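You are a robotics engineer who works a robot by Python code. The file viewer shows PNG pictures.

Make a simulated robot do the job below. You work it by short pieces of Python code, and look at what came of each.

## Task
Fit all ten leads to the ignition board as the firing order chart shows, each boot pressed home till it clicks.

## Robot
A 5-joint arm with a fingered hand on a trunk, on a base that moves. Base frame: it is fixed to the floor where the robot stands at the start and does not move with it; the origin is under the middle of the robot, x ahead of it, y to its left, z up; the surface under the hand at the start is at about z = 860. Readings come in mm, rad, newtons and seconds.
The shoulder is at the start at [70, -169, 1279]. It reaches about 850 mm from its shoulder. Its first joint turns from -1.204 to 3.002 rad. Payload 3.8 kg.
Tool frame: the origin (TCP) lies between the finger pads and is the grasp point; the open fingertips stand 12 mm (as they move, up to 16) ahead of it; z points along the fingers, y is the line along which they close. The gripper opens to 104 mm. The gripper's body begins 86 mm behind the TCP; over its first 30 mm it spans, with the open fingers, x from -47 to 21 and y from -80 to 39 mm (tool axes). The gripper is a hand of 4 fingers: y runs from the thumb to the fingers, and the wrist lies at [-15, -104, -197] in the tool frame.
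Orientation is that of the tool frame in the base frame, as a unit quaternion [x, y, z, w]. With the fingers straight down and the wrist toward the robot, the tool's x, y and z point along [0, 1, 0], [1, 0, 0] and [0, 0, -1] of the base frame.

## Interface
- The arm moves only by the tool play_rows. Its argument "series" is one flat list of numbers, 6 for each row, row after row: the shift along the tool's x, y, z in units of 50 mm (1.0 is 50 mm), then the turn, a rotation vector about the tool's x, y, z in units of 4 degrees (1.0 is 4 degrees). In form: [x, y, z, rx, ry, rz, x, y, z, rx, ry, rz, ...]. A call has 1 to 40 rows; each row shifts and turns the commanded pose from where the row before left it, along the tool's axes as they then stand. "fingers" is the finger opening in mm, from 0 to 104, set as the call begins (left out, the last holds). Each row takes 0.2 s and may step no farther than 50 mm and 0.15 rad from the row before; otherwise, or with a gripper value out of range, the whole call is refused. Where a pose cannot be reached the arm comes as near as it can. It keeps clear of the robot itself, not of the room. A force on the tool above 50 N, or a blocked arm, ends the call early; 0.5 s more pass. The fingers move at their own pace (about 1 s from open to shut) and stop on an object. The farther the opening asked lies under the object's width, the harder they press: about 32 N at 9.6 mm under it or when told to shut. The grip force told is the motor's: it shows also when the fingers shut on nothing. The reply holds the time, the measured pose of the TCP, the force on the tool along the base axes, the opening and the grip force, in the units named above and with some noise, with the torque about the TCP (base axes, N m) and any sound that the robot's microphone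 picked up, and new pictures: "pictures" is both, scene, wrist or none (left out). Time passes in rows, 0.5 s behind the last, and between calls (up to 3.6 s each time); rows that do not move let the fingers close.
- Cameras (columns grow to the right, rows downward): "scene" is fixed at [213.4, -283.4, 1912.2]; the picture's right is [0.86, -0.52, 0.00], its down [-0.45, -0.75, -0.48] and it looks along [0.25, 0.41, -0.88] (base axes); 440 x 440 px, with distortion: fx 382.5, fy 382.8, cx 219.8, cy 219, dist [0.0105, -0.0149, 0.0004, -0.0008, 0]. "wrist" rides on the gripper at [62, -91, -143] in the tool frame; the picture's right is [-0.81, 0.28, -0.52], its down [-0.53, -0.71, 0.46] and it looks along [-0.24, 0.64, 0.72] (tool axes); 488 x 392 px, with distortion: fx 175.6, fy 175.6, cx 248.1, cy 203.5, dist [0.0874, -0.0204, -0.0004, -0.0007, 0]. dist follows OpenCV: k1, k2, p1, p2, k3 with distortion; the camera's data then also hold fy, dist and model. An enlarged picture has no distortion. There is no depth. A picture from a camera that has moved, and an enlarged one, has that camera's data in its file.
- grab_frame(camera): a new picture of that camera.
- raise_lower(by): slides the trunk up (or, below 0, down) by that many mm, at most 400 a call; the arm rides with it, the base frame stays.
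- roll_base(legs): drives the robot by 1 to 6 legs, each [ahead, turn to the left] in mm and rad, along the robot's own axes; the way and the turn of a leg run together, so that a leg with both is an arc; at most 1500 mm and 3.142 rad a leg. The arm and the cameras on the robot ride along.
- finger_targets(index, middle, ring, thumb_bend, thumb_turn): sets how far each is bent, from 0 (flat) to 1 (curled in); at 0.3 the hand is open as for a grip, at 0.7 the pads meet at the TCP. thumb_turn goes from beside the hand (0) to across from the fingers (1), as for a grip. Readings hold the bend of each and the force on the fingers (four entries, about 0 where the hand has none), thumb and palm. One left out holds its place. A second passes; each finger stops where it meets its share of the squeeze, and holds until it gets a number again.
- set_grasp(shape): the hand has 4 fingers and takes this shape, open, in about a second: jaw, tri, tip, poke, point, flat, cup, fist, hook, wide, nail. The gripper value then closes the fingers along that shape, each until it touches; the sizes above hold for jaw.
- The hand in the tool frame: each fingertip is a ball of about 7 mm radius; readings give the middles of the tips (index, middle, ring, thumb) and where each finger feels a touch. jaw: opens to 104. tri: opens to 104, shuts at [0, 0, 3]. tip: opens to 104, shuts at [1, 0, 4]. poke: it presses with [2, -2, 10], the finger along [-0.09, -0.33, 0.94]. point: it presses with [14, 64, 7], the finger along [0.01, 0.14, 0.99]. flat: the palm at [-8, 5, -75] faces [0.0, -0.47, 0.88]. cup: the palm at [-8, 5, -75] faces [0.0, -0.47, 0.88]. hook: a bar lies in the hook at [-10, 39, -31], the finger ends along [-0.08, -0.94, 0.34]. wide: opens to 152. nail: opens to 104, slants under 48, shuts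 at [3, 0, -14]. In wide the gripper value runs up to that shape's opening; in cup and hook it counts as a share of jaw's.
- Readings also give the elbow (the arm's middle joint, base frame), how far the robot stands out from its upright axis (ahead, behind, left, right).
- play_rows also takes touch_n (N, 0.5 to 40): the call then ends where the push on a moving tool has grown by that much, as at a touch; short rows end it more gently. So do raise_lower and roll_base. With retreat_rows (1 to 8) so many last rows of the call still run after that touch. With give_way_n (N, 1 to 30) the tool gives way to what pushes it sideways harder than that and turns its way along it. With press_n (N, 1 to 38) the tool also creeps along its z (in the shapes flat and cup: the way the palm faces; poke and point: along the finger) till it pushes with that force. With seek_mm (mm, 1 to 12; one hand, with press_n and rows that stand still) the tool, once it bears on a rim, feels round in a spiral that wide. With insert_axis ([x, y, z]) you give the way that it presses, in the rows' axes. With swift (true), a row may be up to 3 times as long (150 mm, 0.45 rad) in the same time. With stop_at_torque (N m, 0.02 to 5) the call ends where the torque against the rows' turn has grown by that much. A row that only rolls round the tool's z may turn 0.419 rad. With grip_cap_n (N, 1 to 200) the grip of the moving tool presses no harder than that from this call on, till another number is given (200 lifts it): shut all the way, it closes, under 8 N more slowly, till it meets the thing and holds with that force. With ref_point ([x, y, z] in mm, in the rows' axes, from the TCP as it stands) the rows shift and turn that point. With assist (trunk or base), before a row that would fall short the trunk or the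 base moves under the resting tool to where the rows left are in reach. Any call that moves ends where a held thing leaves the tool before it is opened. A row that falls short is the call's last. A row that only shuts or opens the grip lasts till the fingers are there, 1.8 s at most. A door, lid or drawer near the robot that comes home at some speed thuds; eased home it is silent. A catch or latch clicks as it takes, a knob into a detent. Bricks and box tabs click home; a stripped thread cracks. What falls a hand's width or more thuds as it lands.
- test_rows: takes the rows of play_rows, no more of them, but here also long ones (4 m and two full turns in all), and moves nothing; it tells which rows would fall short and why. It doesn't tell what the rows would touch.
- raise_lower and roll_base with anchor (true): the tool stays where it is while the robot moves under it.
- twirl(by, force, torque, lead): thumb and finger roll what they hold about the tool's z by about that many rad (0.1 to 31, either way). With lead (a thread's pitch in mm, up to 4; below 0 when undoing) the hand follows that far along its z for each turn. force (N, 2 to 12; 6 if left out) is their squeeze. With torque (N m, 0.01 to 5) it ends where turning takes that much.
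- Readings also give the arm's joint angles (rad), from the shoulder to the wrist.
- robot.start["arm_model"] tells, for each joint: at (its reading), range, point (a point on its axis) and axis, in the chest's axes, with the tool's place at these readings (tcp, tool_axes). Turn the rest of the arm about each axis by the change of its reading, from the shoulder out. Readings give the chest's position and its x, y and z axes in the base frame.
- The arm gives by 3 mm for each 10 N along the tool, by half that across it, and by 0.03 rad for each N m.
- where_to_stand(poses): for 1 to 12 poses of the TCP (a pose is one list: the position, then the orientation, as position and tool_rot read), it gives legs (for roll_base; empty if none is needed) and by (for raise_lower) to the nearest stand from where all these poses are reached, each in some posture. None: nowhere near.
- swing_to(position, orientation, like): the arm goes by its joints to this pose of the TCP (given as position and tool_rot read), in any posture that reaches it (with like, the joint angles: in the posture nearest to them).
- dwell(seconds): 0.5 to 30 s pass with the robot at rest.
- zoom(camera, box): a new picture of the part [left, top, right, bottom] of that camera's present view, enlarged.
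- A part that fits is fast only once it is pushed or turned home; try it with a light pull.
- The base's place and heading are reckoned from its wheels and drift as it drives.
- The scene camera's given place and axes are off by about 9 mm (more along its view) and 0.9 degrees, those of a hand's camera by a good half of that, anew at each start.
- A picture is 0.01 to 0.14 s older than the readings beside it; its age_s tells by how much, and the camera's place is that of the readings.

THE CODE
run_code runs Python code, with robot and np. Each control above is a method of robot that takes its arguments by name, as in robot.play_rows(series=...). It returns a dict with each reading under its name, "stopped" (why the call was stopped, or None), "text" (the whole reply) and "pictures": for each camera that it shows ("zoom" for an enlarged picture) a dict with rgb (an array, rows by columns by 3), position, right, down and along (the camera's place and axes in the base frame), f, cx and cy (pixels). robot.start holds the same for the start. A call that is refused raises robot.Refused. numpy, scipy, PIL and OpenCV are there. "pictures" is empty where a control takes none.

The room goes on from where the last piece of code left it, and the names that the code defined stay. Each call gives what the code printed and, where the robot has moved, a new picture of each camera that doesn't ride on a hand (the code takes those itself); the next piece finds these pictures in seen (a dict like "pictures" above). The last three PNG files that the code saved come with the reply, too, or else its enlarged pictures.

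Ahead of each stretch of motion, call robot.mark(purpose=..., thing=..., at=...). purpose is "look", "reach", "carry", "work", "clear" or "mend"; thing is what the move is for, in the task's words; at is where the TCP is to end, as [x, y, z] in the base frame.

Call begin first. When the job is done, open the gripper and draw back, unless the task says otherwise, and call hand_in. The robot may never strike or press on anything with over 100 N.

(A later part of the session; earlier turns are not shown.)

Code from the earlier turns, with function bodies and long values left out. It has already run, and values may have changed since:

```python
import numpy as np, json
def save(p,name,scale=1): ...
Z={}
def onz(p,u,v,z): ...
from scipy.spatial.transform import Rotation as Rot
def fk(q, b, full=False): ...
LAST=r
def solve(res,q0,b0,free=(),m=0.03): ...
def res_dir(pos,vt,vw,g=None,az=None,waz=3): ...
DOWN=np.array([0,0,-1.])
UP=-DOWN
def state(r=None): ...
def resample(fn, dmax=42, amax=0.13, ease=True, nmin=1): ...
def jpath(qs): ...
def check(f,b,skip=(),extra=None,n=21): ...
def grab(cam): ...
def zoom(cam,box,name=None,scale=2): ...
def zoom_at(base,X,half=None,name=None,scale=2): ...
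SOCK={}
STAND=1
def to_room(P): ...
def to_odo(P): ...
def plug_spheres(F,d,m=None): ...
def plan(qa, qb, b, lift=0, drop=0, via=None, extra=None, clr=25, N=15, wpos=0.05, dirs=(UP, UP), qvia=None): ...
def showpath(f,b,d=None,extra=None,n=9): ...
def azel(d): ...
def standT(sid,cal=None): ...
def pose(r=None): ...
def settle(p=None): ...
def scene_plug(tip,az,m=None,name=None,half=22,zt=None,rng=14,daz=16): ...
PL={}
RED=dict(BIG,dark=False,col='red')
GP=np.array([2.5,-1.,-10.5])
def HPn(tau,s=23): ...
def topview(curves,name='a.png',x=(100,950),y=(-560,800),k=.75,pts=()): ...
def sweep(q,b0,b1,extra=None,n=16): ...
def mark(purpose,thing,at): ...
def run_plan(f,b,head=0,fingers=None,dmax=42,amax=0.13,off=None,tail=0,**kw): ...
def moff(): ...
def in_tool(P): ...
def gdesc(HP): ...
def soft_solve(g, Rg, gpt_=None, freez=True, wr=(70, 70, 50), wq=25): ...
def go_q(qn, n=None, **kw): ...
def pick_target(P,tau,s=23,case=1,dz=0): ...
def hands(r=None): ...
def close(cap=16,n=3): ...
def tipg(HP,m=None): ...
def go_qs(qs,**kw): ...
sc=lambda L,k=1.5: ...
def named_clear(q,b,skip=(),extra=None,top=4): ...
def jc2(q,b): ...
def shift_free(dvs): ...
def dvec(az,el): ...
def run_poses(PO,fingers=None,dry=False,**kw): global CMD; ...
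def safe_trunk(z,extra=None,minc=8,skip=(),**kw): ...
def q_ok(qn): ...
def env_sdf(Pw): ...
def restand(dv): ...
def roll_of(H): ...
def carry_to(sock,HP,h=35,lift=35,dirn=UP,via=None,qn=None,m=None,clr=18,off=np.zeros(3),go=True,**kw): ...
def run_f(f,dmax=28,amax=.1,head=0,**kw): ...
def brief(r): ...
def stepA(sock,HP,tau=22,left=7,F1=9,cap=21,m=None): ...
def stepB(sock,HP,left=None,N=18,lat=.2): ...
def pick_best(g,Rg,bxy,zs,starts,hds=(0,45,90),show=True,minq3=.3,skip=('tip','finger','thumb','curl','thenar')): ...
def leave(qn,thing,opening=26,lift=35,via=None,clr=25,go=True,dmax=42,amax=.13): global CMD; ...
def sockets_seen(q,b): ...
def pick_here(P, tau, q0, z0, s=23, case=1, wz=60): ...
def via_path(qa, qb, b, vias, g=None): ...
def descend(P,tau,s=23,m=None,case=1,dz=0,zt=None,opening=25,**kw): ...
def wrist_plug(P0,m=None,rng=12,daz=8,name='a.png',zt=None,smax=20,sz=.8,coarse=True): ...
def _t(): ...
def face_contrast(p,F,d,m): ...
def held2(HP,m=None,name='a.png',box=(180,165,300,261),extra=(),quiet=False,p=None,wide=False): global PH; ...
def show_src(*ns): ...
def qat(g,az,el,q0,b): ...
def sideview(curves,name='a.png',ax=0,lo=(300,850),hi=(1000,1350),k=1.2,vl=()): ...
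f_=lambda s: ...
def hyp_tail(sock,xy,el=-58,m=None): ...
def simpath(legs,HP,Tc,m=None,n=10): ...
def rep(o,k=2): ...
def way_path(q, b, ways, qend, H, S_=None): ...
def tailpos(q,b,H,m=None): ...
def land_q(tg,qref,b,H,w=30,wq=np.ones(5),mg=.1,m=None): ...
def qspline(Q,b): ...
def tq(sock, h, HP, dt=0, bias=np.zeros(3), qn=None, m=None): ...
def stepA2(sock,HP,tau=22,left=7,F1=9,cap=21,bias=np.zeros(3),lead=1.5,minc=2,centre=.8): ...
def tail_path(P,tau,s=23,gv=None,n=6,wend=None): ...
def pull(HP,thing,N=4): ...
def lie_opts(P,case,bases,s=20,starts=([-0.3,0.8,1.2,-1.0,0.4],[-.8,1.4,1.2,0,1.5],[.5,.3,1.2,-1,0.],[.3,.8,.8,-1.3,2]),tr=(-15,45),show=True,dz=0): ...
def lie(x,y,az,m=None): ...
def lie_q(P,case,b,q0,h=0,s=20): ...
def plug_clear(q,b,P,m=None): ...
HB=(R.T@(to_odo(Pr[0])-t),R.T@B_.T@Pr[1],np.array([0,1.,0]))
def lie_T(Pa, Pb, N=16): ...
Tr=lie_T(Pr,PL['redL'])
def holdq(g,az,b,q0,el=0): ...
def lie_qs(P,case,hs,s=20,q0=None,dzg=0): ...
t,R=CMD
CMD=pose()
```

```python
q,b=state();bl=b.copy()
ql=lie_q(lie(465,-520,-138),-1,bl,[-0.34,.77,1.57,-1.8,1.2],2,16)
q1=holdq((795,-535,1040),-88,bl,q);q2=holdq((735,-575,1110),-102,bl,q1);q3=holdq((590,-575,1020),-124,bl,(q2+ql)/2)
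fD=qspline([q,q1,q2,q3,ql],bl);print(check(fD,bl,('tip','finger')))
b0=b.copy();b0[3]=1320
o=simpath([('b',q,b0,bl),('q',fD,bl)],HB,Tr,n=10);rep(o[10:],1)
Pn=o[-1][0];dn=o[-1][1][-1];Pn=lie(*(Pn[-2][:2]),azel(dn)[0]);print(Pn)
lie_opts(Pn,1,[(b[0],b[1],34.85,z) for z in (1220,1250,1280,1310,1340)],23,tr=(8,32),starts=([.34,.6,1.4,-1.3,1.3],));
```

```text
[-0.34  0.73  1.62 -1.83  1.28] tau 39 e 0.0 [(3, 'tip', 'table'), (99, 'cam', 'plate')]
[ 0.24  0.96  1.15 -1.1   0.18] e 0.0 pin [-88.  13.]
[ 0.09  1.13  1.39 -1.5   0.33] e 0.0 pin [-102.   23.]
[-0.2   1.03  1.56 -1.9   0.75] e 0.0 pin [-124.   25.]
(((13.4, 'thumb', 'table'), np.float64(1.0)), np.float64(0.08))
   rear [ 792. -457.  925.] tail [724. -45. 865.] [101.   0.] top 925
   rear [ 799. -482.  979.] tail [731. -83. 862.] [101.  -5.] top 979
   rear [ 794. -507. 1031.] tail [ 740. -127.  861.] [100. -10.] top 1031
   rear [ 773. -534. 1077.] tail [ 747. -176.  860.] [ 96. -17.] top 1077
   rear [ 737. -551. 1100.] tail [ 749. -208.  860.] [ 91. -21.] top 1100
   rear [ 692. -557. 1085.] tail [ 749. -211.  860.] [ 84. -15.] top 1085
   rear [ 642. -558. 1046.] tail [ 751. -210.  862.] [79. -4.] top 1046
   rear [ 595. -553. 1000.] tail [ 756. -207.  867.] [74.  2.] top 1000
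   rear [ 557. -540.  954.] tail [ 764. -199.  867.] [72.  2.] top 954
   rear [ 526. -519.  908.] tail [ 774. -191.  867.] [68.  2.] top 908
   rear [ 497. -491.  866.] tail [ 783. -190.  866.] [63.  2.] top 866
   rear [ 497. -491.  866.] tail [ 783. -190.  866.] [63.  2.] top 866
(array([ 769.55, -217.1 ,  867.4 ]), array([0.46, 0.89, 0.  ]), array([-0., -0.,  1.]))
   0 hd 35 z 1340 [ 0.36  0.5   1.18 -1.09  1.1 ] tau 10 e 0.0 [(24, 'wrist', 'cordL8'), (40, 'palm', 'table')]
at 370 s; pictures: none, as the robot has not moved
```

```python
for P_l in (Pn,lie(775,-235,58)):
  print(P_l[0]);lie_opts(P_l,1,[(b[0],b[1],hd,z) for hd in (34.85,30,25) for z in (1240,1280,1320,1350,1380,1410)],23,tr=(12,30),starts=([.34,.5,1.2,-1.1,1.2],));
```

```text
[ 769.55 -217.1   867.4 ]
   0 hd 35 z 1380 [ 0.35  0.48  1.04 -0.89  1.14] tau 14 e 0.0 [(30, 'wrist', 'cordL8'), (37, 'palm', 'table')]
   1 hd 35 z 1410 [ 0.36  0.46  0.9  -0.72  1.17] tau 17 e 0.0 [(34, 'palm', 'table'), (35, 'wrist', 'cordL8')]
   2 hd 30 z 1280 [ 0.43  0.44  1.32 -1.24  1.02] tau 12 e 0.0 [(26, 'wrist', 'cordL8'), (38, 'palm', 'table')]
   3 hd 30 z 1320 [ 0.4   0.43  1.22 -1.08  1.05] tau 15 e 0.0 [(30, 'wrist', 'cordL8'), (36, 'palm', 'table')]
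   4 hd 30 z 1350 [ 0.39  0.41  1.12 -0.94  1.08] tau 17 e 0.0 [(34, 'wrist', 'cordL8'), (35, 'palm', 'table')]
   5 hd 30 z 1380 [ 0.4  0.4  1.  -0.8  1.1] tau 19 e 0.0 [(33, 'palm', 'table'), (38, 'wrist', 'cordL8')]
   6 hd 30 z 1410 [ 0.42  0.38  0.85 -0.63  1.11] tau 22 e 0.0 [(30, 'palm', 'table'), (43, 'wrist', 'cordL8')]
   7 hd 25 z 1240 [ 0.5   0.36  1.38 -1.29  0.96] tau 16 e 0.0 [(33, 'wrist', 'cordL8'), (35, 'palm', 'table')]
   8 hd 25 z 1280 [ 0.47  0.35  1.3  -1.14  0.99] tau 18 e 0.0 [(34, 'palm', 'table'), (36, 'wrist', 'cordL8')]
   9 hd 25 z 1320 [ 0.44  0.34  1.18 -0.99  1.01] tau 20 e 0.0 [(32, 'palm', 'table'), (40, 'wrist', 'cordL8')]
   10 hd 25 z 1350 [ 0.44  0.33  1.08 -0.86  1.03] tau 22 e 0.0 [(31, 'palm', 'table'), (43, 'wrist', 'cordL8')]
   11 hd 25 z 1380 [ 0.45  0.31  0.94 -0.71  1.04] tau 23 e 0.0 [(29, 'palm', 'table'), (46, 'wrist', 'cordL8')]
   12 hd 25 z 1410 [ 0.49  0.3   0.76 -0.55  1.04] tau 25 e 0.0 [(27, 'palm', 'table'), (50, 'wrist', 'cordL8')]
[ 775.  -235.   867.4]
   0 hd 35 z 1350 [ 0.34  0.52  1.14 -1.03  1.21] tau 13 e 0.0 [(37, 'palm', 'table'), (37, 'wrist', 'cordL8')]
   1 hd 35 z 1380 [ 0.33  0.5   1.04 -0.87  1.25] tau 17 e 0.0 [(34, 'palm', 'table'), (42, 'wrist', 'cordL8')]
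   2 hd 35 z 1410 [ 0.33  0.48  0.9  -0.67  1.3 ] tau 22 e 0.0 [(30, 'palm', 'table'), (50, 'wrist', 'cordL8')]
   3 hd 30 z 1280 [ 0.42  0.47  1.32 -1.23  1.11] tau 14 e 0.0 [(37, 'palm', 'table'), (37, 'wrist', 'cordL8')]
   4 hd 30 z 1320 [ 0.38  0.45  1.22 -1.06  1.15] tau 17 e 0.0 [(34, 'palm', 'table'), (42, 'wrist', 'cordL8')]
   5 hd 30 z 1350 [ 0.37  0.44  1.13 -0.92  1.19] tau 20 e 0.0 [(32, 'palm', 'table'), (47, 'wrist', 'cordL8')]
   6 hd 30 z 1380 [ 0.37  0.42  1.01 -0.75  1.22] tau 23 e 0.0 [(29, 'palm', 'table'), (53, 'wrist', 'cordL8')]
   7 hd 30 z 1410 [ 0.39  0.4   0.85 -0.57  1.24] tau 27 e 0.0 [(26, 'palm', 'table'), (60, 'wrist', 'cordL8')]
   8 hd 25 z 1240 [ 0.49  0.39  1.39 -1.28  1.05] tau 18 e 0.0 [(33, 'palm', 'table'), (44, 'wrist', 'cordL8')]
   9 hd 25 z 1280 [ 0.45  0.38  1.3  -1.12  1.09] tau 21 e 0.0 [(31, 'palm', 'table'), (48, 'wrist', 'cordL8')]
   10 hd 25 z 1320 [ 0.42  0.37  1.19 -0.95  1.12] tau 23 e 0.0 [(29, 'palm', 'table'), (53, 'wrist', 'cordL8')]
   11 hd 25 z 1350 [ 0.41  0.35  1.08 -0.81  1.15] tau 26 e 0.0 [(27, 'palm', 'table'), (57, 'wrist', 'cordL8')]
   12 hd 25 z 1380 [ 0.42  0.34  0.95 -0.66  1.16] tau 28 e 0.0 [(25, 'palm', 'table'), (62, 'wrist', 'cordL8')]
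at 370 s; pictures: none, as the robot has not moved
```

```python
q,b=state();t,R=pose()
ql=lie_q(lie(460,-520,-139),-1,b,[-0.34,.77,1.57,-1.8,1.2],5,16)
q1=holdq((795,-545,1035),-88,b,q);q2=holdq((735,-595,1100),-102,b,q1);q3=holdq((590,-588,1010),-124,b,(q2+ql)/2)
fD=qspline([q,q1,q2,q3,ql],b);print(check(fD,b,('tip','finger')))
mark('carry','red lead, out into the open',fk(ql,b)[0])
run_plan(fD,b,dmax=26,amax=.09,off=moff(),fingers=0,grip_cap_n=16);hands();settle();CMD=pose()
print(to_room(pose()[0]+pose()[1]@GP))
S1=grab('scene');zoom('scene',[290,250,440,400],'b.png',2);save(grab('wrist'),'a.png',1.5)
```

```text
[-0.34  0.72  1.62 -1.87  1.28] tau 41 e 0.0 [(6, 'tip', 'table'), (99, 'cam', 'plate')]
[ 0.24  0.97  1.12 -1.06  0.18] e 0.0 pin [-88.  13.]
[ 0.05  1.14  1.34 -1.44  0.35] e 0.0 pin [-102.   24.]
[-0.22  1.03  1.52 -1.85  0.76] e 0.0 pin [-124.   25.]
(((16.1, 'thumb', 'table'), np.float64(1.0)), np.float64(0.11))
t375 pos[ 450.5 -526.4  865.4] q[-0.34  0.72  1.63 -1.87  1.28] b(14.6 -200.3 34.85 z1380.8) F[0.5, -0.3, 0.5] gap11.6 ff7.1  
   rows 25 err [ 0.9  2.3 -0.7] [-0.   0.1 -0.1]
  tips [3.6, 12.8, -14.5] [3.3, -14.0, -14.1] ff [6.0, 0.0, 0.0, 0.0, 5.7, 0.0] touch [[3.0, 6.9, -12.9], [3.5, -7.7, -14.9]] M [0.04, 0.0, -0.01]
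[ 473.49 -508.39  873.36]
at 376 s; pictures: scene, b.png, a.png
```

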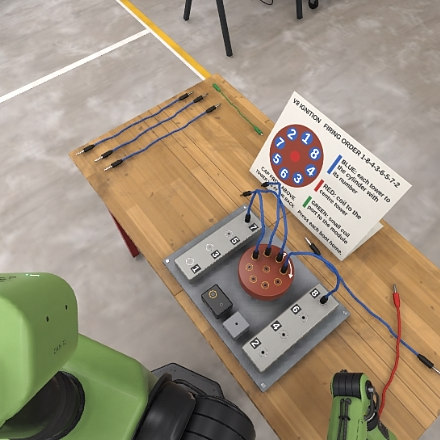

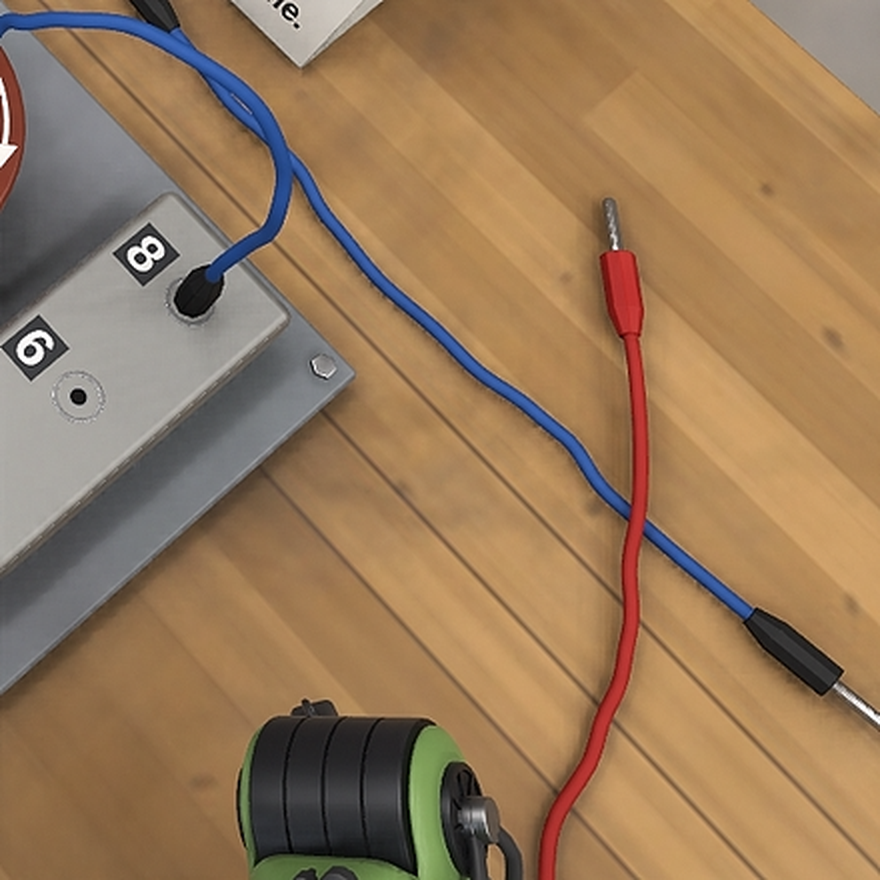

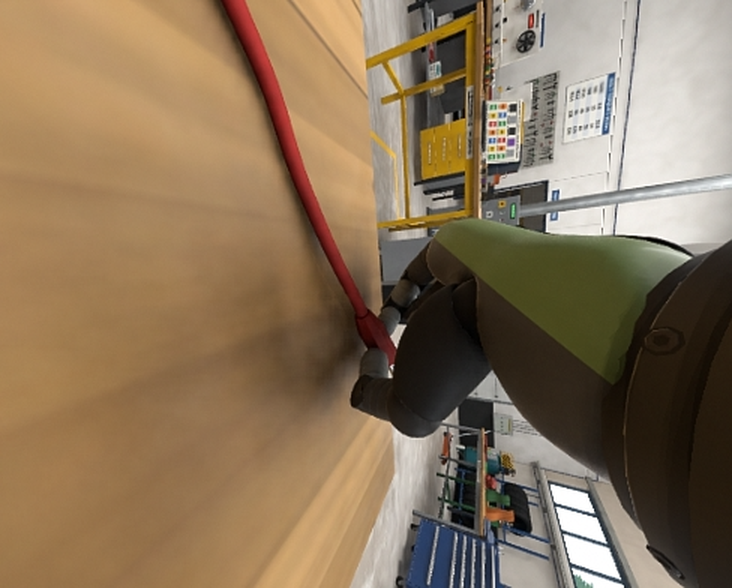

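```python
pb=Z['b.png'];tp=onz(pb,*sc([609,202],2),863);rr=onz(pb,*sc([630,335],2),866);print(tp,azel(tp-rr))
PL['redL'],_=scene_plug(tp,azel(tp-rr)[0],RED,'a.png')
q,b=state()
oo=lie_opts(PL['redL'],1,[(b[0],b[1],hd,z) for hd in (34.85,41,47) for z in (1280,1320,1350,1380,1410,1440)],23,tr=(12,30),starts=([.34,.5,1.2,-1.1,1.2],));
```

```text
code35:19: RuntimeWarning: invalid value encountered in arcsin
  def azel(d): return np.degrees(np.arctan2(d[1],d[0])),np.degrees(np.arcsin(d[2]))
[ 823.29 -221.17  863.  ] (np.float64(54.28369093523501), np.float64(nan))
face [ 805.8  -244.31  867.39] az 53.4 score 0.99 fit 84/91 0.07
   0 hd 35 z 1320 [ 0.43  0.54  1.08 -1.07  1.24] tau 15 e 0.0 [(36, 'palm', 'table'), (55, 'wrist', 'cordL8')]
   1 hd 35 z 1350 [ 0.41  0.53  0.99 -0.91  1.29] tau 18 e 0.0 [(33, 'palm', 'table'), (57, 'wrist', 'cordL8')]
   2 hd 35 z 1380 [ 0.4   0.51  0.87 -0.72  1.35] tau 24 e 0.0 [(29, 'palm', 'table'), (62, 'wrist', 'cordL8')]
   3 hd 41 z 1410 [ 0.38  0.57  0.73 -0.68  1.39] tau 18 e 0.0 [(33, 'palm', 'table'), (57, 'wrist', 'cordL8')]
at 376 s; pictures: a.png
```

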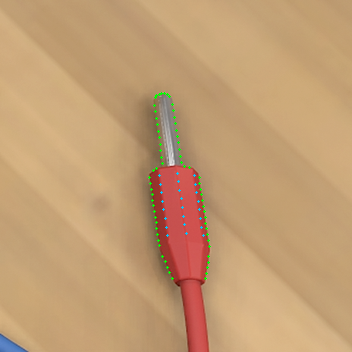

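```python
q,b=state();bg=b.copy();bg[3]=1364
qg=lie_q(PL['redL'],1,bg,[.41,.53,.99,-.91,1.29],0,23)
qp=solve(res_dir(fk(qg,bg)[0]+fk(qg,bg)[1]@GP+[0,0,26],np.array([0,1.,0]),fk(qg,bg)[1][:,1],g=GP),qg,bg)[0];print(qp,named_clear(qp,b))
qd=shift_free([[0,0,-3.5]])[0]
f=plan(qd,qp,b,lift=45,dirs=(UP,UP),clr=40);showpath(f,b,None,None,7)
ss=resample(lambda s:fk(f(s),b),38,.12,nmin=1)
mark('clear','red lead, right boot',fk(qp,b)[0])
go_qs([qd]);go_qs([state()[0]]*2+[f(s) for s in ss],fingers=26);settle();CMD=pose()
S1=grab('scene');P=wrist_plug(PL['redL'],RED,name='a.png')
```

```text
[ 0.4   0.52  0.94 -0.83  1.32] tau 21 e 0.0 [(2, 'tip', 'table'), (59, 'wrist', 'cordL8')]
[ 0.42  0.53  1.03 -0.98  1.27] [(45, 'tip', 'table'), (61, 'wrist', 'cordL8'), (90, 'cam', 'chart'), (102, 'tip', 'plate')]
0.00 [ 458. -519.  873.]  [-0.33  0.71  1.61 -1.87  1.28] (3.4, 'tip', 'table')
0.17 [ 462. -517.  908.]  [-0.35  0.77  1.72 -1.97  1.24] (39.6, 'tip', 'table')
0.33 [ 505. -489.  919.]  [-0.27  0.77  1.73 -1.92  1.22] (50.6, 'tip', 'table')
0.50 [ 572. -443.  916.]  [-0.11  0.73  1.65 -1.75  1.22] (47.7, 'tip', 'table')
0.67 [ 647. -391.  911.]  [ 0.06  0.67  1.49 -1.52  1.23] (42.7, 'tip', 'table')
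0.83 [ 719. -338.  909.]  [ 0.24  0.6   1.28 -1.26  1.25] (40.6, 'tip', 'table')
1.00 [ 782. -285.  914.]  [ 0.42  0.53  1.03 -0.98  1.27] (45.3, 'tip', 'table')
t376 pos[ 449.9 -525.7  862.1] q[-0.33  0.71  1.61 -1.87  1.28] b(14.7 -200.3 34.85 z1380.8) F[-0.3, -0.4, 0.5] gap11.7 ff7.5  
   rows 1 err [-1.   1.8 -2.2] [ 0.  -0.2 -0.2]
t381 pos[ 784.2 -282.5  899.3] q[ 0.42  0.53  1.03 -0.99  1.27] b(14.5 -200.3 34.85 z1380.8) F[-0.1, -0.1, -0.7] gap25.6 ff0.0  
   rows 15 err [-0.9  2.7 -0.6] [0.1 0.1 0. ]
face [ 818.21 -257.03  866.98] az 64.9 el 0.2 score 0.33 fit 21/57 0.12 moved [ 12.41 -12.72  -0.41] u [-0.11  0.04  0.99]
at 381 s; pictures: scene, a.png
```

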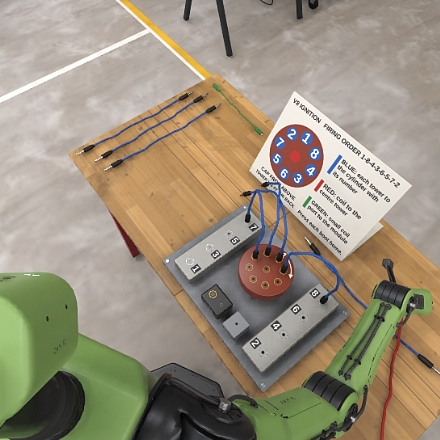

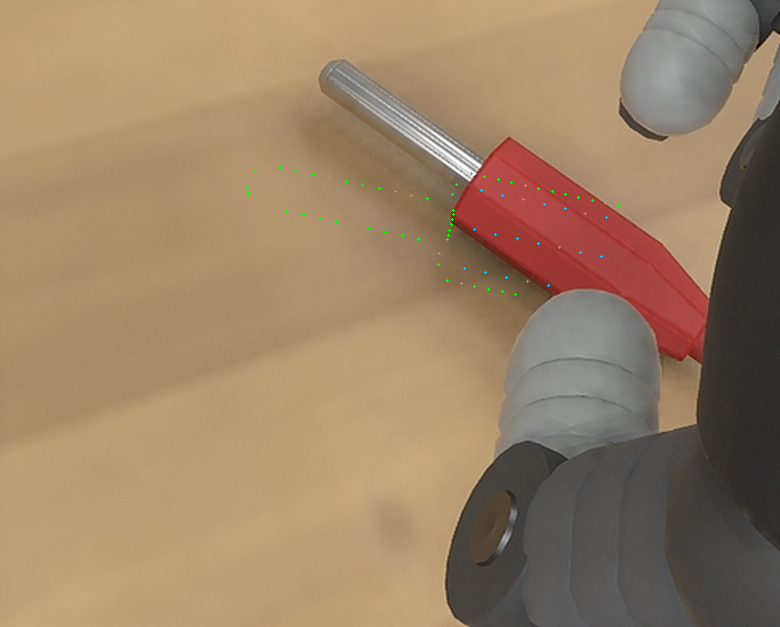

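```python
w=grab('wrist');p=zoom_at(w,PL['redL'][0],50);tp=onz(p,*sc([338,76],1.6),867.4);rr=onz(p,*sc([700,345],1.6),867.4);d_=(tp-rr)/np.linalg.norm(tp-rr);print(tp,rr,azel(d_))
P=wrist_plug((tp-d_*27,d_,UP.copy()),RED,name='a.png',rng=5);PL['redL']=P
q,b=state()
oo=lie_opts(P,1,[(b[0],b[1],34.85,z) for z in (1240,1260,1280,1300,1320,1340,1360,1380)],23,tr=(5,35),starts=([.34,.5,1.2,-1.1,1.5],));
save(w,'b.png',1.5)
```

```text
[ 846.39 -246.92  867.4 ] [ 791.25 -287.93  867.4 ] (np.float64(36.64322390103537), np.float64(0.0))
face [ 825.35 -264.3   866.24] az 39.7 el 1.5 score 0.99 fit 58/67 0.10 moved [ 0.63 -1.27 -1.16] u [-0.33  0.36  0.87]
   0 hd 35 z 1240 [ 0.43  0.62  1.28 -1.26  1.51] tau 23 e 0.0 [(28, 'palm', 'table'), (60, 'wrist', 'cordL8')]
   1 hd 35 z 1260 [ 0.35  0.63  1.28 -1.1   1.64] tau 31 e 0.0 [(21, 'palm', 'table'), (61, 'wrist', 'cordL8')]
at 381 s; pictures: a.png, b.png
```

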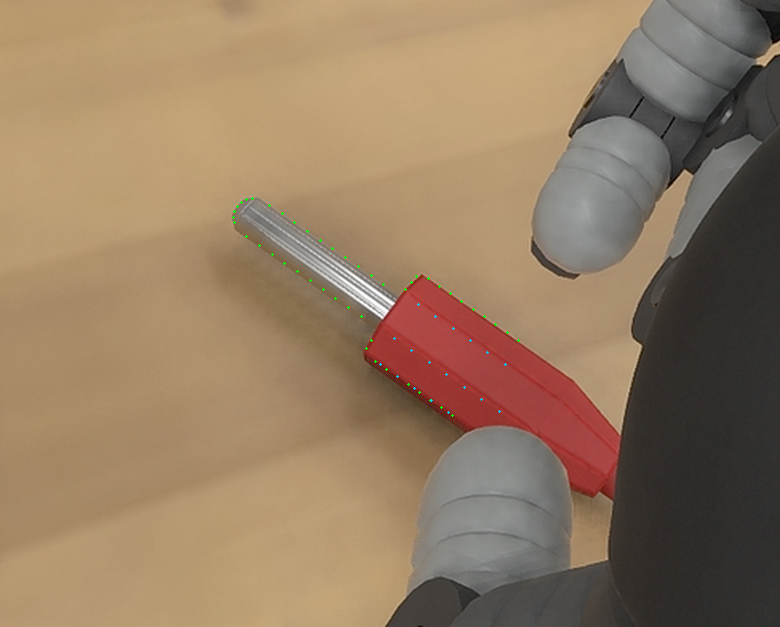

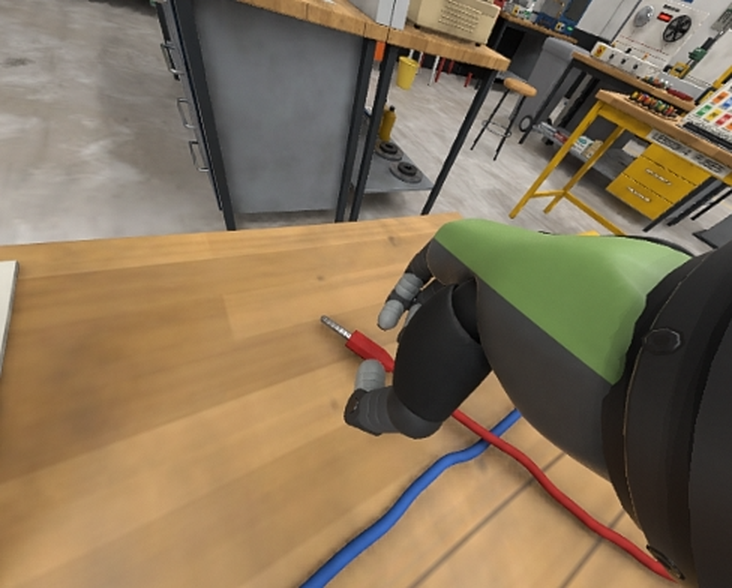

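```python
for z in (1360,1330,1300,1270,1240):
    bb=b.copy();bb[3]=z;g,Rg=pick_target(P,21,23)
    q_,_,e=solve(lambda t,R:np.r_[t+R@GP-g,Rot.from_matrix(Rg.T@R).as_rotvec()*[100,200,100]],q,bb);R=fk(q_,bb)[1]
    dl=R.T@standT(STAND)[0].T@P[1];print(z,q_,'tau %.0f dy %.2f'%(np.degrees(np.arctan2(dl[2],dl[0])),dl[1]),'roll %.1f'%np.degrees(np.arcsin(R[2,1])),named_clear(q_,bb,(),None,2))
oo=lie_opts(P,1,[(b[0],b[1],hd,z) for hd in (41,44,47,50) for z in (1320,1340,1360,1380,1400)],23,tr=(15,28),starts=([.34,.5,1.2,-1.1,1.5],));
```

```text
1360 [ 0.51  0.53  0.8  -0.88  1.44] tau 20 dy 0.05 roll -4.8 [(0, 'tip', 'table'), (72, 'fore', 'cordL8')]
1330 [ 0.47  0.55  0.95 -1.01  1.46] tau 20 dy 0.03 roll -3.7 [(0, 'tip', 'table'), (69, 'fore', 'cordL8')]
1300 [ 0.46  0.57  1.07 -1.11  1.47] tau 20 dy 0.02 roll -2.5 [(1, 'tip', 'table'), (67, 'fore', 'cordL8')]
1270 [ 0.45  0.59  1.17 -1.21  1.47] tau 20 dy 0.01 roll -1.5 [(1, 'tip', 'table'), (64, 'fore', 'cordL8')]
1240 [ 0.46  0.62  1.25 -1.3   1.47] tau 20 dy 0.00 roll -0.5 [(1, 'tip', 'table'), (62, 'fore', 'cordL8')]
   0 hd 41 z 1320 [ 0.37  0.66  1.04 -1.11  1.58] tau 18 e 0.0 [(32, 'palm', 'table'), (55, 'fore', 'cordL8')]
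   1 hd 41 z 1340 [ 0.3   0.66  1.03 -0.94  1.69] tau 25 e 1.9 [(26, 'palm', 'table'), (62, 'wrist', 'cordL8')]
   2 hd 44 z 1360 [ 0.27  0.69  0.95 -0.89  1.74] tau 24 e 0.0 [(27, 'palm', 'table'), (60, 'wrist', 'cordL8')]
   3 hd 47 z 1380 [ 0.2   0.71  0.89 -0.77  1.85] tau 27 e 0.0 [(25, 'palm', 'table'), (61, 'wrist', 'cordL8')]
   4 hd 50 z 1400 [ 0.18  0.73  0.79 -0.69  1.9 ] tau 27 e 0.0 [(25, 'palm', 'table'), (61, 'wrist', 'cordL8')]
at 381 s; pictures: none, as the robot has not moved
```

```python
show_src('soft_solve')
P=(np.r_[P[0][:2],867.4],dvec(azel(P[1])[0],0),P[2]);print(soft_solve(*pick_target(P,21,23)))
def grasp_q(P,tau,z,s=23,dz=0,w=(100,200,100),case=1,q0=None):
    q,b=state();t,R=pose();tm,Rm=fk(q,b);dR=R@Rm.T;off=t-tm;bb=b.copy();bb[3]=z;g,Rg=pick_target(P,tau,s,case,dz)
    q_,_,e=solve(lambda t_,R_:np.r_[t_+off+dR@R_@GP-g,Rot.from_matrix(Rg.T@dR@R_).as_rotvec()*w],q if q0 is None else q0,bb);R_=dR@fk(q_,bb)[1]
    dl=R_.T@standT(STAND)[0].T@P[1];print(z,q_,'tau %.0f dy %.2f'%(np.degrees(np.arctan2(dl[2],dl[0])),dl[1]),'roll %.1f'%np.degrees(np.arcsin(R_[2,1])),named_clear(q_,bb,(),None,2));return q_
qn=grasp_q(P,21,1315)
mark('reach','red lead, left boot',fk(qn,np.r_[b[:3],1315])[0]);go_q(qn,fingers=25);settle()
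P2_=wrist_plug(P,RED,name='a.png',coarse=False)
```

```text
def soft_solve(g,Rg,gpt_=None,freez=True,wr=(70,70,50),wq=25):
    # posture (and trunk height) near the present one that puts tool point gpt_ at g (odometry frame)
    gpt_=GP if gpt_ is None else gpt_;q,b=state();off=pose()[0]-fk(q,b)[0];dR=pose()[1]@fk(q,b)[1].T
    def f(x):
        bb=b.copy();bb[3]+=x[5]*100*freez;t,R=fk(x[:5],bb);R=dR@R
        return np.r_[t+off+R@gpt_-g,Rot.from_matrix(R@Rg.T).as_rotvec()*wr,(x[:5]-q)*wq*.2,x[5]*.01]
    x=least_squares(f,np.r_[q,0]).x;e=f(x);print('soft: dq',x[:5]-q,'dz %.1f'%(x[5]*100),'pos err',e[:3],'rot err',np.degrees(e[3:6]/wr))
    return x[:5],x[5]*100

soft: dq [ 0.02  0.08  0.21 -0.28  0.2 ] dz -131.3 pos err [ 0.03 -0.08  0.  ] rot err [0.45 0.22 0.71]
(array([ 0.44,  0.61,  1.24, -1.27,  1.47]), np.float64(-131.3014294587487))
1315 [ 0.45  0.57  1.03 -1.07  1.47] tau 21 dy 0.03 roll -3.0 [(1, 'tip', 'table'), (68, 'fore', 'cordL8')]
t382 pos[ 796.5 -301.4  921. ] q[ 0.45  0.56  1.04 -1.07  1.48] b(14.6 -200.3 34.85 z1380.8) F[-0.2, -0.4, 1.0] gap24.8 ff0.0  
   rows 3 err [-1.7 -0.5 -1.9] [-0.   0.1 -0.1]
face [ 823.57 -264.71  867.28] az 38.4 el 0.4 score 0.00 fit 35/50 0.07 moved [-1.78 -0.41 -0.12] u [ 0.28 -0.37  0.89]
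at 382 s; pictures: scene, a.png
```

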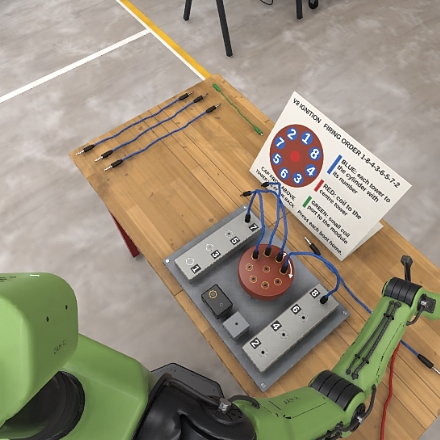

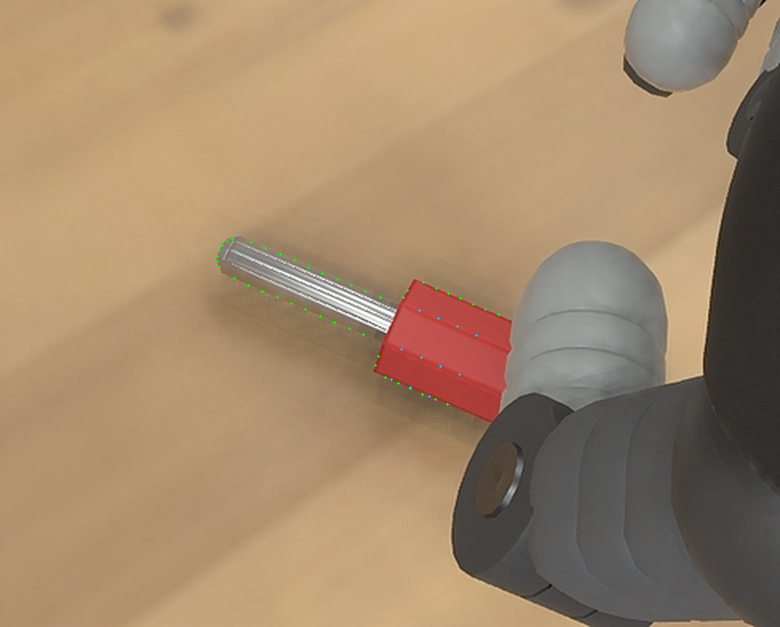

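```python
P=(np.r_[(P[0][:2]+P2_[0][:2])/2,867.4],dvec(39,0),P[2]);PL['redL']=P
def gp_room(): t,R=pose();return to_room(t+R@GP)
def lower_on(P,s=23,dz=-.3,tol=1.6,case=1,**kw):
    e=P[0]-P[1]*s-gp_room();print('to go',e)
    if np.linalg.norm(e[:2])>tol: go_qs(shift_free([np.r_[standT(STAND)[0][:2,:2].T@e[:2],0]]));settle();e=P[0]-P[1]*s-gp_room();print('to go',e)
    r=safe_trunk(state()[1][3]+e[2]+dz,skip=('tip','finger','thumb','curl','thenar'),minc=5,**kw);settle();print('dead reckoning',gdesc(in_tool(P)));return r
r=lower_on(P,touch_n=6);hands()
P3_=wrist_plug(P,RED,name='a.png',coarse=False);print(gdesc(in_tool(P3_)))
```

```text
to go [ -0.57   1.86 -65.08]
t382 pos[ 796.6 -300.8  922. ] q[ 0.45  0.56  1.04 -1.07  1.47] b(14.6 -200.2 34.85 z1380.8) F[0.1, -0.3, -0.4] gap24.8 ff0.0  
   rows 1 err [-1.1 -1.8 -0.9] [-0.1  0.  -0.3]
to go [  2.36  -0.27 -65.1 ]
trunk (31, 'palm', 'table')
t387 pos[ 797.2 -299.3  856. ] q[ 0.45  0.56  1.04 -1.06  1.47] b(16.1 -200.7 34.85 z1316.2) F[0.2, -0.5, -0.1] gap24.8 ff0.0  
dead reckoning s 24.4 axis-GP [ 0.3  0.6 -0.7] mid -0.3 tau 21.1 dy 0.048
  tips [1.8, 20.2, -12.9] [2.3, -20.9, -14.3] ff [0.0, 0.1, 0.0, 0.0, 0.0, 0.1] touch None M [-0.01, -0.01, 0.01]
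face [ 822.14 -264.66  866.21] az 38.5 el 0.8 score 0.00 fit 56/71 0.09 moved [-2.32 -0.15 -1.19] u [ 0.26 -0.34  0.9 ]
s 22.4 axis-GP [-0.2 -0.8  0.8] mid -0.3 tau 20.3 dy 0.055
at 387 s; pictures: scene, a.png
```

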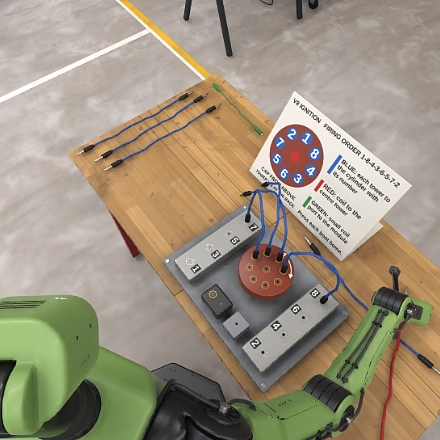

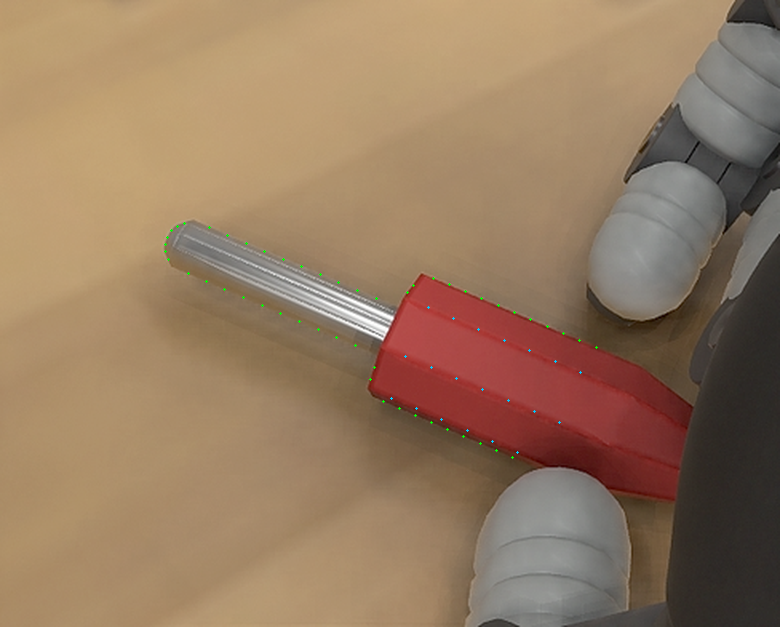

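```python
t,R=CMD;run_poses([(t+[0,0,-1.1],R)]);r=close(16,5);settle()
HP=held2(in_tool(P3_),RED,name='a.png')
```

```text
t387 pos[ 794.9 -300.1  854.9] q[ 0.45  0.56  1.03 -1.06  1.47] b(16.1 -200.8 34.85 z1316.2) F[-1.0, 0.2, -0.2] gap24.8 ff0.0  
   rows 1 err [-4.3 -0.6 -2.3] [ 0.1 -0.1 -0.1]
t389 pos[ 794.8 -300.1  855.2] q[ 0.45  0.56  1.03 -1.06  1.47] b(15.9 -200.7 34.85 z1316.2) F[0.2, -0.6, 1.0] gap9.0 ff15.9  ['mean force: [-0.02, -0.08, 0.27]']
  tips [3.2, 11.0, -13.0] [2.3, -14.0, -15.0] ff [13.9, 0.0, 0.1, 0.0, 14.2, 0.0] touch [[2.7, 7.1, -13.3], [1.6, -8.6, -15.1]] M [0.01, 0.0, -0.03]
s 22.2 axis-GP [ 0.6 -0.  -1.7] mid -1.5 tau 21.0 dy 0.024 roll 17 tilt 90.2 fit 61/62 tip 7 0.07 fc 1.0 tip [51.85  0.24  6.53]
at 389 s; pictures: scene, a.png
```

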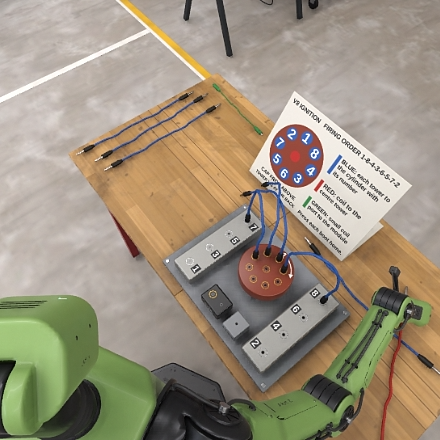

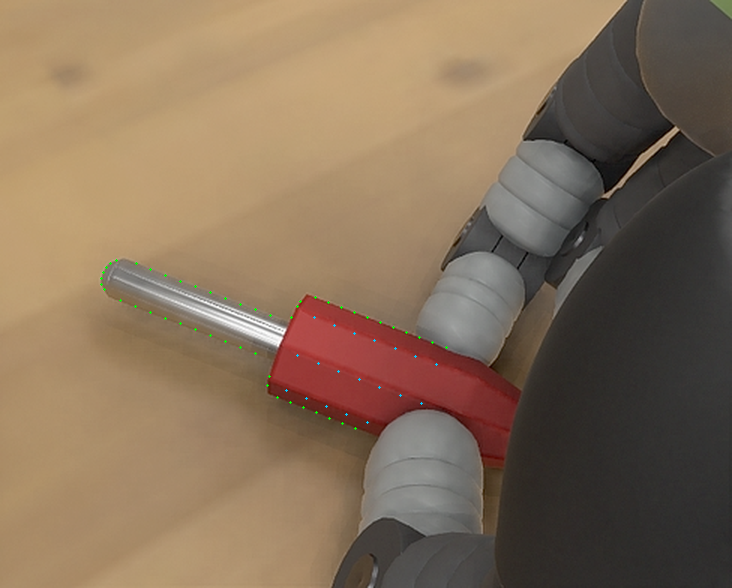

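```python
q,b=state();bu=b.copy();bu[3]=1440;bi=bu.copy();bi[2]=np.radians(58);Hc=HPn(16,23);sk=to_odo(SOCK['tc']);EX=plug_spheres(Hc[0],Hc[1])
qh,_,e=solve(res_dir(sk+[0,0,40],Hc[1],DOWN,g=tipg(Hc)),[-.55,.6,1.9,0,-.85],bi);qi,_,e=solve(res_dir(sk+[0,0,-30],Hc[1],DOWN,g=tipg(Hc)),qh,bi);print(qh,qi,np.round(azel(fk(qi,bi)[1][:,2])),named_clear(qh,bi,(),EX))
for qr in ([-.4,1.1,2.3,-1.6,.9],[-.6,1.2,2.3,-1.2,.6],[-.3,1.2,2.2,-1.8,1.2]): ql=land_q(np.array([605,-300,875.]),np.array(qr),bi,Hc)
Tr=lie_T(P,lie(455,-515,-140))
```

```text
[-0.64  0.88  1.87  0.28 -0.72] [-0.53  0.54  1.72  0.2  -0.93] [ 30. -16.] [(3, 'tip', 'cordL8'), (24, 'tip', 'cordL7'), (35, 'plug', 'boott1'), (35, 'plug', 'boott2')]
[-0.33  1.23  2.41 -1.91  1.13] tail [ 609. -300.  873.] rear [ 608. -147. 1206.] [-91.  44.] [(65, 'tip', 'cordL8')]
[-0.32  1.22  2.41 -1.91  1.1 ] tail [ 611. -300.  873.] rear [ 607. -147. 1204.] [-90.  45.] [(64, 'tip', 'cordL8')]
[-0.33  1.27  2.38 -1.91  1.25] tail [ 607. -300.  874.] rear [ 622. -151. 1211.] [-97.  40.] [(69, 'tip', 'cordL8')]
at 389 s; pictures: none, as the robot has not moved
```

```python
def ins_scan(sock,bases,steps=((16,35),(16,10),(16,-12),(22,-22),(22,-31)),q0=[-.55,.6,1.9,0,-.85],s=23,m=None):
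    out=[]
    for bb in bases:
        b_=np.array([bb[0],bb[1],np.radians(bb[2]),bb[3]]);qq=q0;L=[];C_=[];ok=True
        for ta,h in steps:
            H=HPn(ta,s);qq,_,e=solve(res_dir(to_odo(sock)+[0,0,h],H[1],DOWN,g=tipg(H,m)),qq,b_,m=.04);ok&=e<1;L.append(round(azel(fk(qq,b_)[1][:,2])[0]));C_.append(named_clear(qq,b_,('thenar',),None,1)[0])
        if ok: out.append((qq,b_));print('xy',np.round(bb[:2]),'hd %.0f z %.0f'%tuple(bb[2:]),qq,'zaz',L,[c[0] for c in C_],min(C_)[1:],'sv%.0f'%jc2(qq,b_))
    return out
ins_scan(SOCK['tc'],[(b[0],b[1],hd,z) for hd in (54,56,58,60,62) for z in (1440,1460,1480)]);
```

```text
xy [  16. -201.] hd 54 z 1440 [-0.46  0.4   1.82 -0.08 -0.96] zaz [28, 25, 23, 19, 19] [12, 9, 4, 2, 2] ('tip', 'boott7') sv69
xy [  16. -201.] hd 54 z 1460 [-0.43  0.36  1.74 -0.03 -0.99] zaz [25, 23, 22, 18, 18] [11, 8, 3, 1, 1] ('tip', 'boott7') sv70
xy [  16. -201.] hd 54 z 1480 [-0.41  0.33  1.66  0.02 -1.02] zaz [23, 22, 20, 17, 17] [10, 7, 2, 1, 1] ('tip', 'boott7') sv70
xy [  16. -201.] hd 56 z 1440 [-0.49  0.47  1.81 -0.03 -0.9 ] zaz [35, 30, 28, 23, 23] [10, 13, 7, 4, 4] ('tip', 'boott7') sv67
xy [  16. -201.] hd 56 z 1460 [-0.47  0.42  1.73  0.02 -0.94] zaz [31, 28, 26, 22, 21] [13, 11, 6, 3, 3] ('tip', 'boott7') sv68
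xy [  16. -201.] hd 56 z 1480 [-0.44  0.38  1.65  0.06 -0.97] zaz [28, 26, 24, 21, 20] [13, 10, 5, 3, 2] ('tip', 'boott7') sv69
xy [  16. -201.] hd 58 z 1440 [-0.53  0.55  1.79  0.04 -0.84] zaz [44, 37, 33, 28, 27] [4, 9, 7, 8, 7] ('tip', 'cordL8') sv65
xy [  16. -201.] hd 58 z 1460 [-0.5   0.49  1.72  0.07 -0.89] zaz [38, 33, 30, 26, 25] [8, 11, 9, 6, 6] ('tip', 'boott7') sv67
xy [  16. -201.] hd 58 z 1480 [-0.47  0.44  1.64  0.11 -0.93] zaz [34, 30, 28, 24, 24] [11, 13, 7, 5, 5] ('tip', 'boott7') sv68
xy [  16. -201.] hd 60 z 1440 [-0.57  0.62  1.76  0.13 -0.79] zaz [52, 44, 38, 34, 32] [-1, 4, 3, 6, 8] ('tip', 'cordL8') sv65
xy [  16. -201.] hd 60 z 1460 [-0.54  0.55  1.7   0.14 -0.84] zaz [45, 39, 35, 30, 29] [3, 7, 6, 9, 8] ('tip', 'cordL8') sv66
xy [  16. -201.] hd 60 z 1480 [-0.5   0.49  1.63  0.17 -0.88] zaz [40, 35, 32, 28, 27] [7, 10, 8, 8, 7] ('tip', 'boott7') sv67
xy [  16. -201.] hd 62 z 1440 [-0.61  0.7   1.73  0.23 -0.75] zaz [58, 50, 44, 39, 37] [-5, -1, -1, 2, 4] ('tip', 'cordL8') sv65
xy [  16. -201.] hd 62 z 1460 [-0.57  0.62  1.67  0.22 -0.8 ] zaz [52, 45, 40, 35, 34] [-1, 3, 2, 5, 6] ('tip', 'cordL8') sv66
xy [  16. -201.] hd 62 z 1480 [-0.54  0.55  1.6   0.24 -0.84] zaz [46, 40, 36, 32, 31] [2, 6, 5, 7, 8] ('tip', 'cordL8') sv66
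at 389 s; pictures: none, as the robot has not moved
```

```python
bu[3]=1475;bi=bu.copy();bi[2]=np.radians(59.5)
qh,_,e=solve(res_dir(sk+[-6,-3,42],Hc[1],DOWN,g=tipg(Hc)),[-.55,.6,1.9,0,-.85],bi);qi,_,e=solve(res_dir(sk+[0,0,-30],Hc[1],DOWN,g=tipg(Hc)),qh,bi)
ql=land_q(np.array([600,-305,878.]),np.array([-.4,1.1,2.3,-1.6,.9]),bi,Hc)
fa=plan(q,ql,bu,extra=EX,wpos=.05);showpath(fa,bu,Hc[1],EX,5);print('turn',sweep(ql,bu,bi,EX))
fb=via_path(ql,qh,bi,[(.5,(535,-105,1125))]);showpath(fb,bi,Hc[1],EX,9);print(check(fb,bi,(),EX,31))
o=simpath([('b',q,b,bu),('q',fa,bu),('b',ql,bu,bi),('q',fb,bi),('q',jpath([qh,qi]),bi)],Hc,Tr,n=6);rep(o,2)
topview([(X,(255,0,0)) for X,_ in o[::2]],pts=[X[-1] for X,_ in o],y=(-750,300),k=.9)
```

```text
[-0.41  1.18  2.41 -1.91  1.13] tail [ 603. -304.  876.] rear [ 588. -151. 1206.] [-86.  47.] [(71, 'tip', 'cordL8')]
0.00 [ 795. -302. 1029.] [0.76 0.64 0.09] [ 0.45  0.56  1.03 -1.06  1.47] (120.1, 'wrist', 'cordL8')
0.25 [ 740. -328. 1068.] [ 0.66  0.75 -0.06] [ 0.21  0.67  1.46 -1.29  1.38] (130.1, 'wrist', 'cordL8')
0.50 [ 676. -351. 1111.] [ 0.54  0.8  -0.26] [-0.    0.8   1.83 -1.5   1.29] (123.6, 'cam', 'cordL8')
0.75 [ 612. -374. 1155.] [ 0.4   0.77 -0.49] [-0.21  0.98  2.14 -1.7   1.21] (145.6, 'cam', 'cordL8')
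1.00 [ 547. -392. 1197.] [ 0.24  0.64 -0.73] [-0.41  1.18  2.41 -1.91  1.13] (197.7, 'plug', 'cordL8')
turn ((37.2, 'plug', 'cordL8'), np.float64(0.93))
0.00 [ 579. -153. 1197.] [-0.05  0.69 -0.73] [-0.41  1.18  2.41 -1.91  1.13] (37.4, 'plug', 'cordL8')
0.12 [ 563. -151. 1185.] [-0.25  0.47 -0.84] [-0.49  1.21  2.45 -1.8   0.89] (22.1, 'plug', 'cordL8')
0.25 [ 548. -146. 1171.] [-0.39  0.22 -0.89] [-0.56  1.23  2.47 -1.67  0.64] (31.4, 'plug', 'cordL8')
0.38 [ 536. -135. 1152.] [-0.46 -0.03 -0.89] [-0.62  1.23  2.46 -1.5   0.4 ] (21.1, 'tip', 'cordL8')
0.50 [ 527. -117. 1126.] [-0.45 -0.23 -0.86] [-0.66  1.19  2.41 -1.26  0.16] (15.7, 'tip', 'cordL8')
0.62 [ 521.  -91. 1095.] [-0.38 -0.34 -0.86] [-0.68  1.12  2.31 -0.95 -0.08] (18.0, 'tip', 'cordL8')
0.75 [ 517.  -64. 1067.] [-0.27 -0.33 -0.9 ] [-0.67  1.02  2.16 -0.57 -0.32] (11.8, 'tip', 'cordL8')
0.88 [ 510.  -44. 1049.] [-0.14 -0.21 -0.97] [-0.66  0.89  1.99 -0.14 -0.56] (8.3, 'tip', 'cordL8')
1.00 [ 497.  -38. 1043.] [ 0. -0. -1.] [-0.63  0.76  1.79  0.3  -0.8 ] (11.6, 'tip', 'cordL8')
(((7.2, 'tip', 'cordL8'), np.float64(0.93)), np.float64(0.04))
   rear [ 793. -291.  864.] tail [ 475. -573.  866.] [-138.    2.] top 866
   rear [ 793. -291.  917.] tail [ 480. -569.  866.] [-138.    2.] top 917
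   rear [ 793. -291.  970.] tail [ 488. -561.  862.] [-138.   -4.] top 970
   rear [ 793. -291. 1023.] tail [ 503. -548.  861.] [-138.  -10.] top 1023
   rear [ 721. -330. 1080.] tail [ 486. -555.  859.] [-155.  -12.] top 1080
   rear [ 638. -364. 1143.] tail [ 482. -558.  858.] [-159.  -65.] top 1150
   rear [ 557. -391. 1206.] tail [ 507. -536.  876.] [-109.  -86.] top 1218
   rear [ 578. -313. 1206.] tail [ 550. -464.  876.] [-101.  -86.] top 1218
   rear [ 589. -232. 1206.] tail [ 582. -386.  876.] [-93. -86.] top 1218
   rear [ 588. -151. 1206.] tail [ 603. -304.  876.] [-84. -86.] top 1218
   rear [ 556. -128. 1171.] tail [ 719. -140.  864.] [ -5. -85.] top 1194
   rear [ 534.  -61. 1097.] tail [ 723. -134.  860.] [-80. -50.] top 1126
   rear [ 504.  -22. 1059.] tail [ 725. -133.  860.] [-27. -68.] top 1115
   rear [ 511.  -23. 1036.] tail [ 726. -133.  859.] [-21. -73.] top 1102
   rear [ 513.  -22. 1012.] tail [ 727. -134.  858.] [-15. -75.] top 1087
   rear [509. -18. 987.] tail [ 728. -134.  858.] [-28. -74.] top 1073
   rear [509. -18. 987.] tail [ 728. -134.  858.] [-28. -74.] top 1073
at 389 s; pictures: a.png
```

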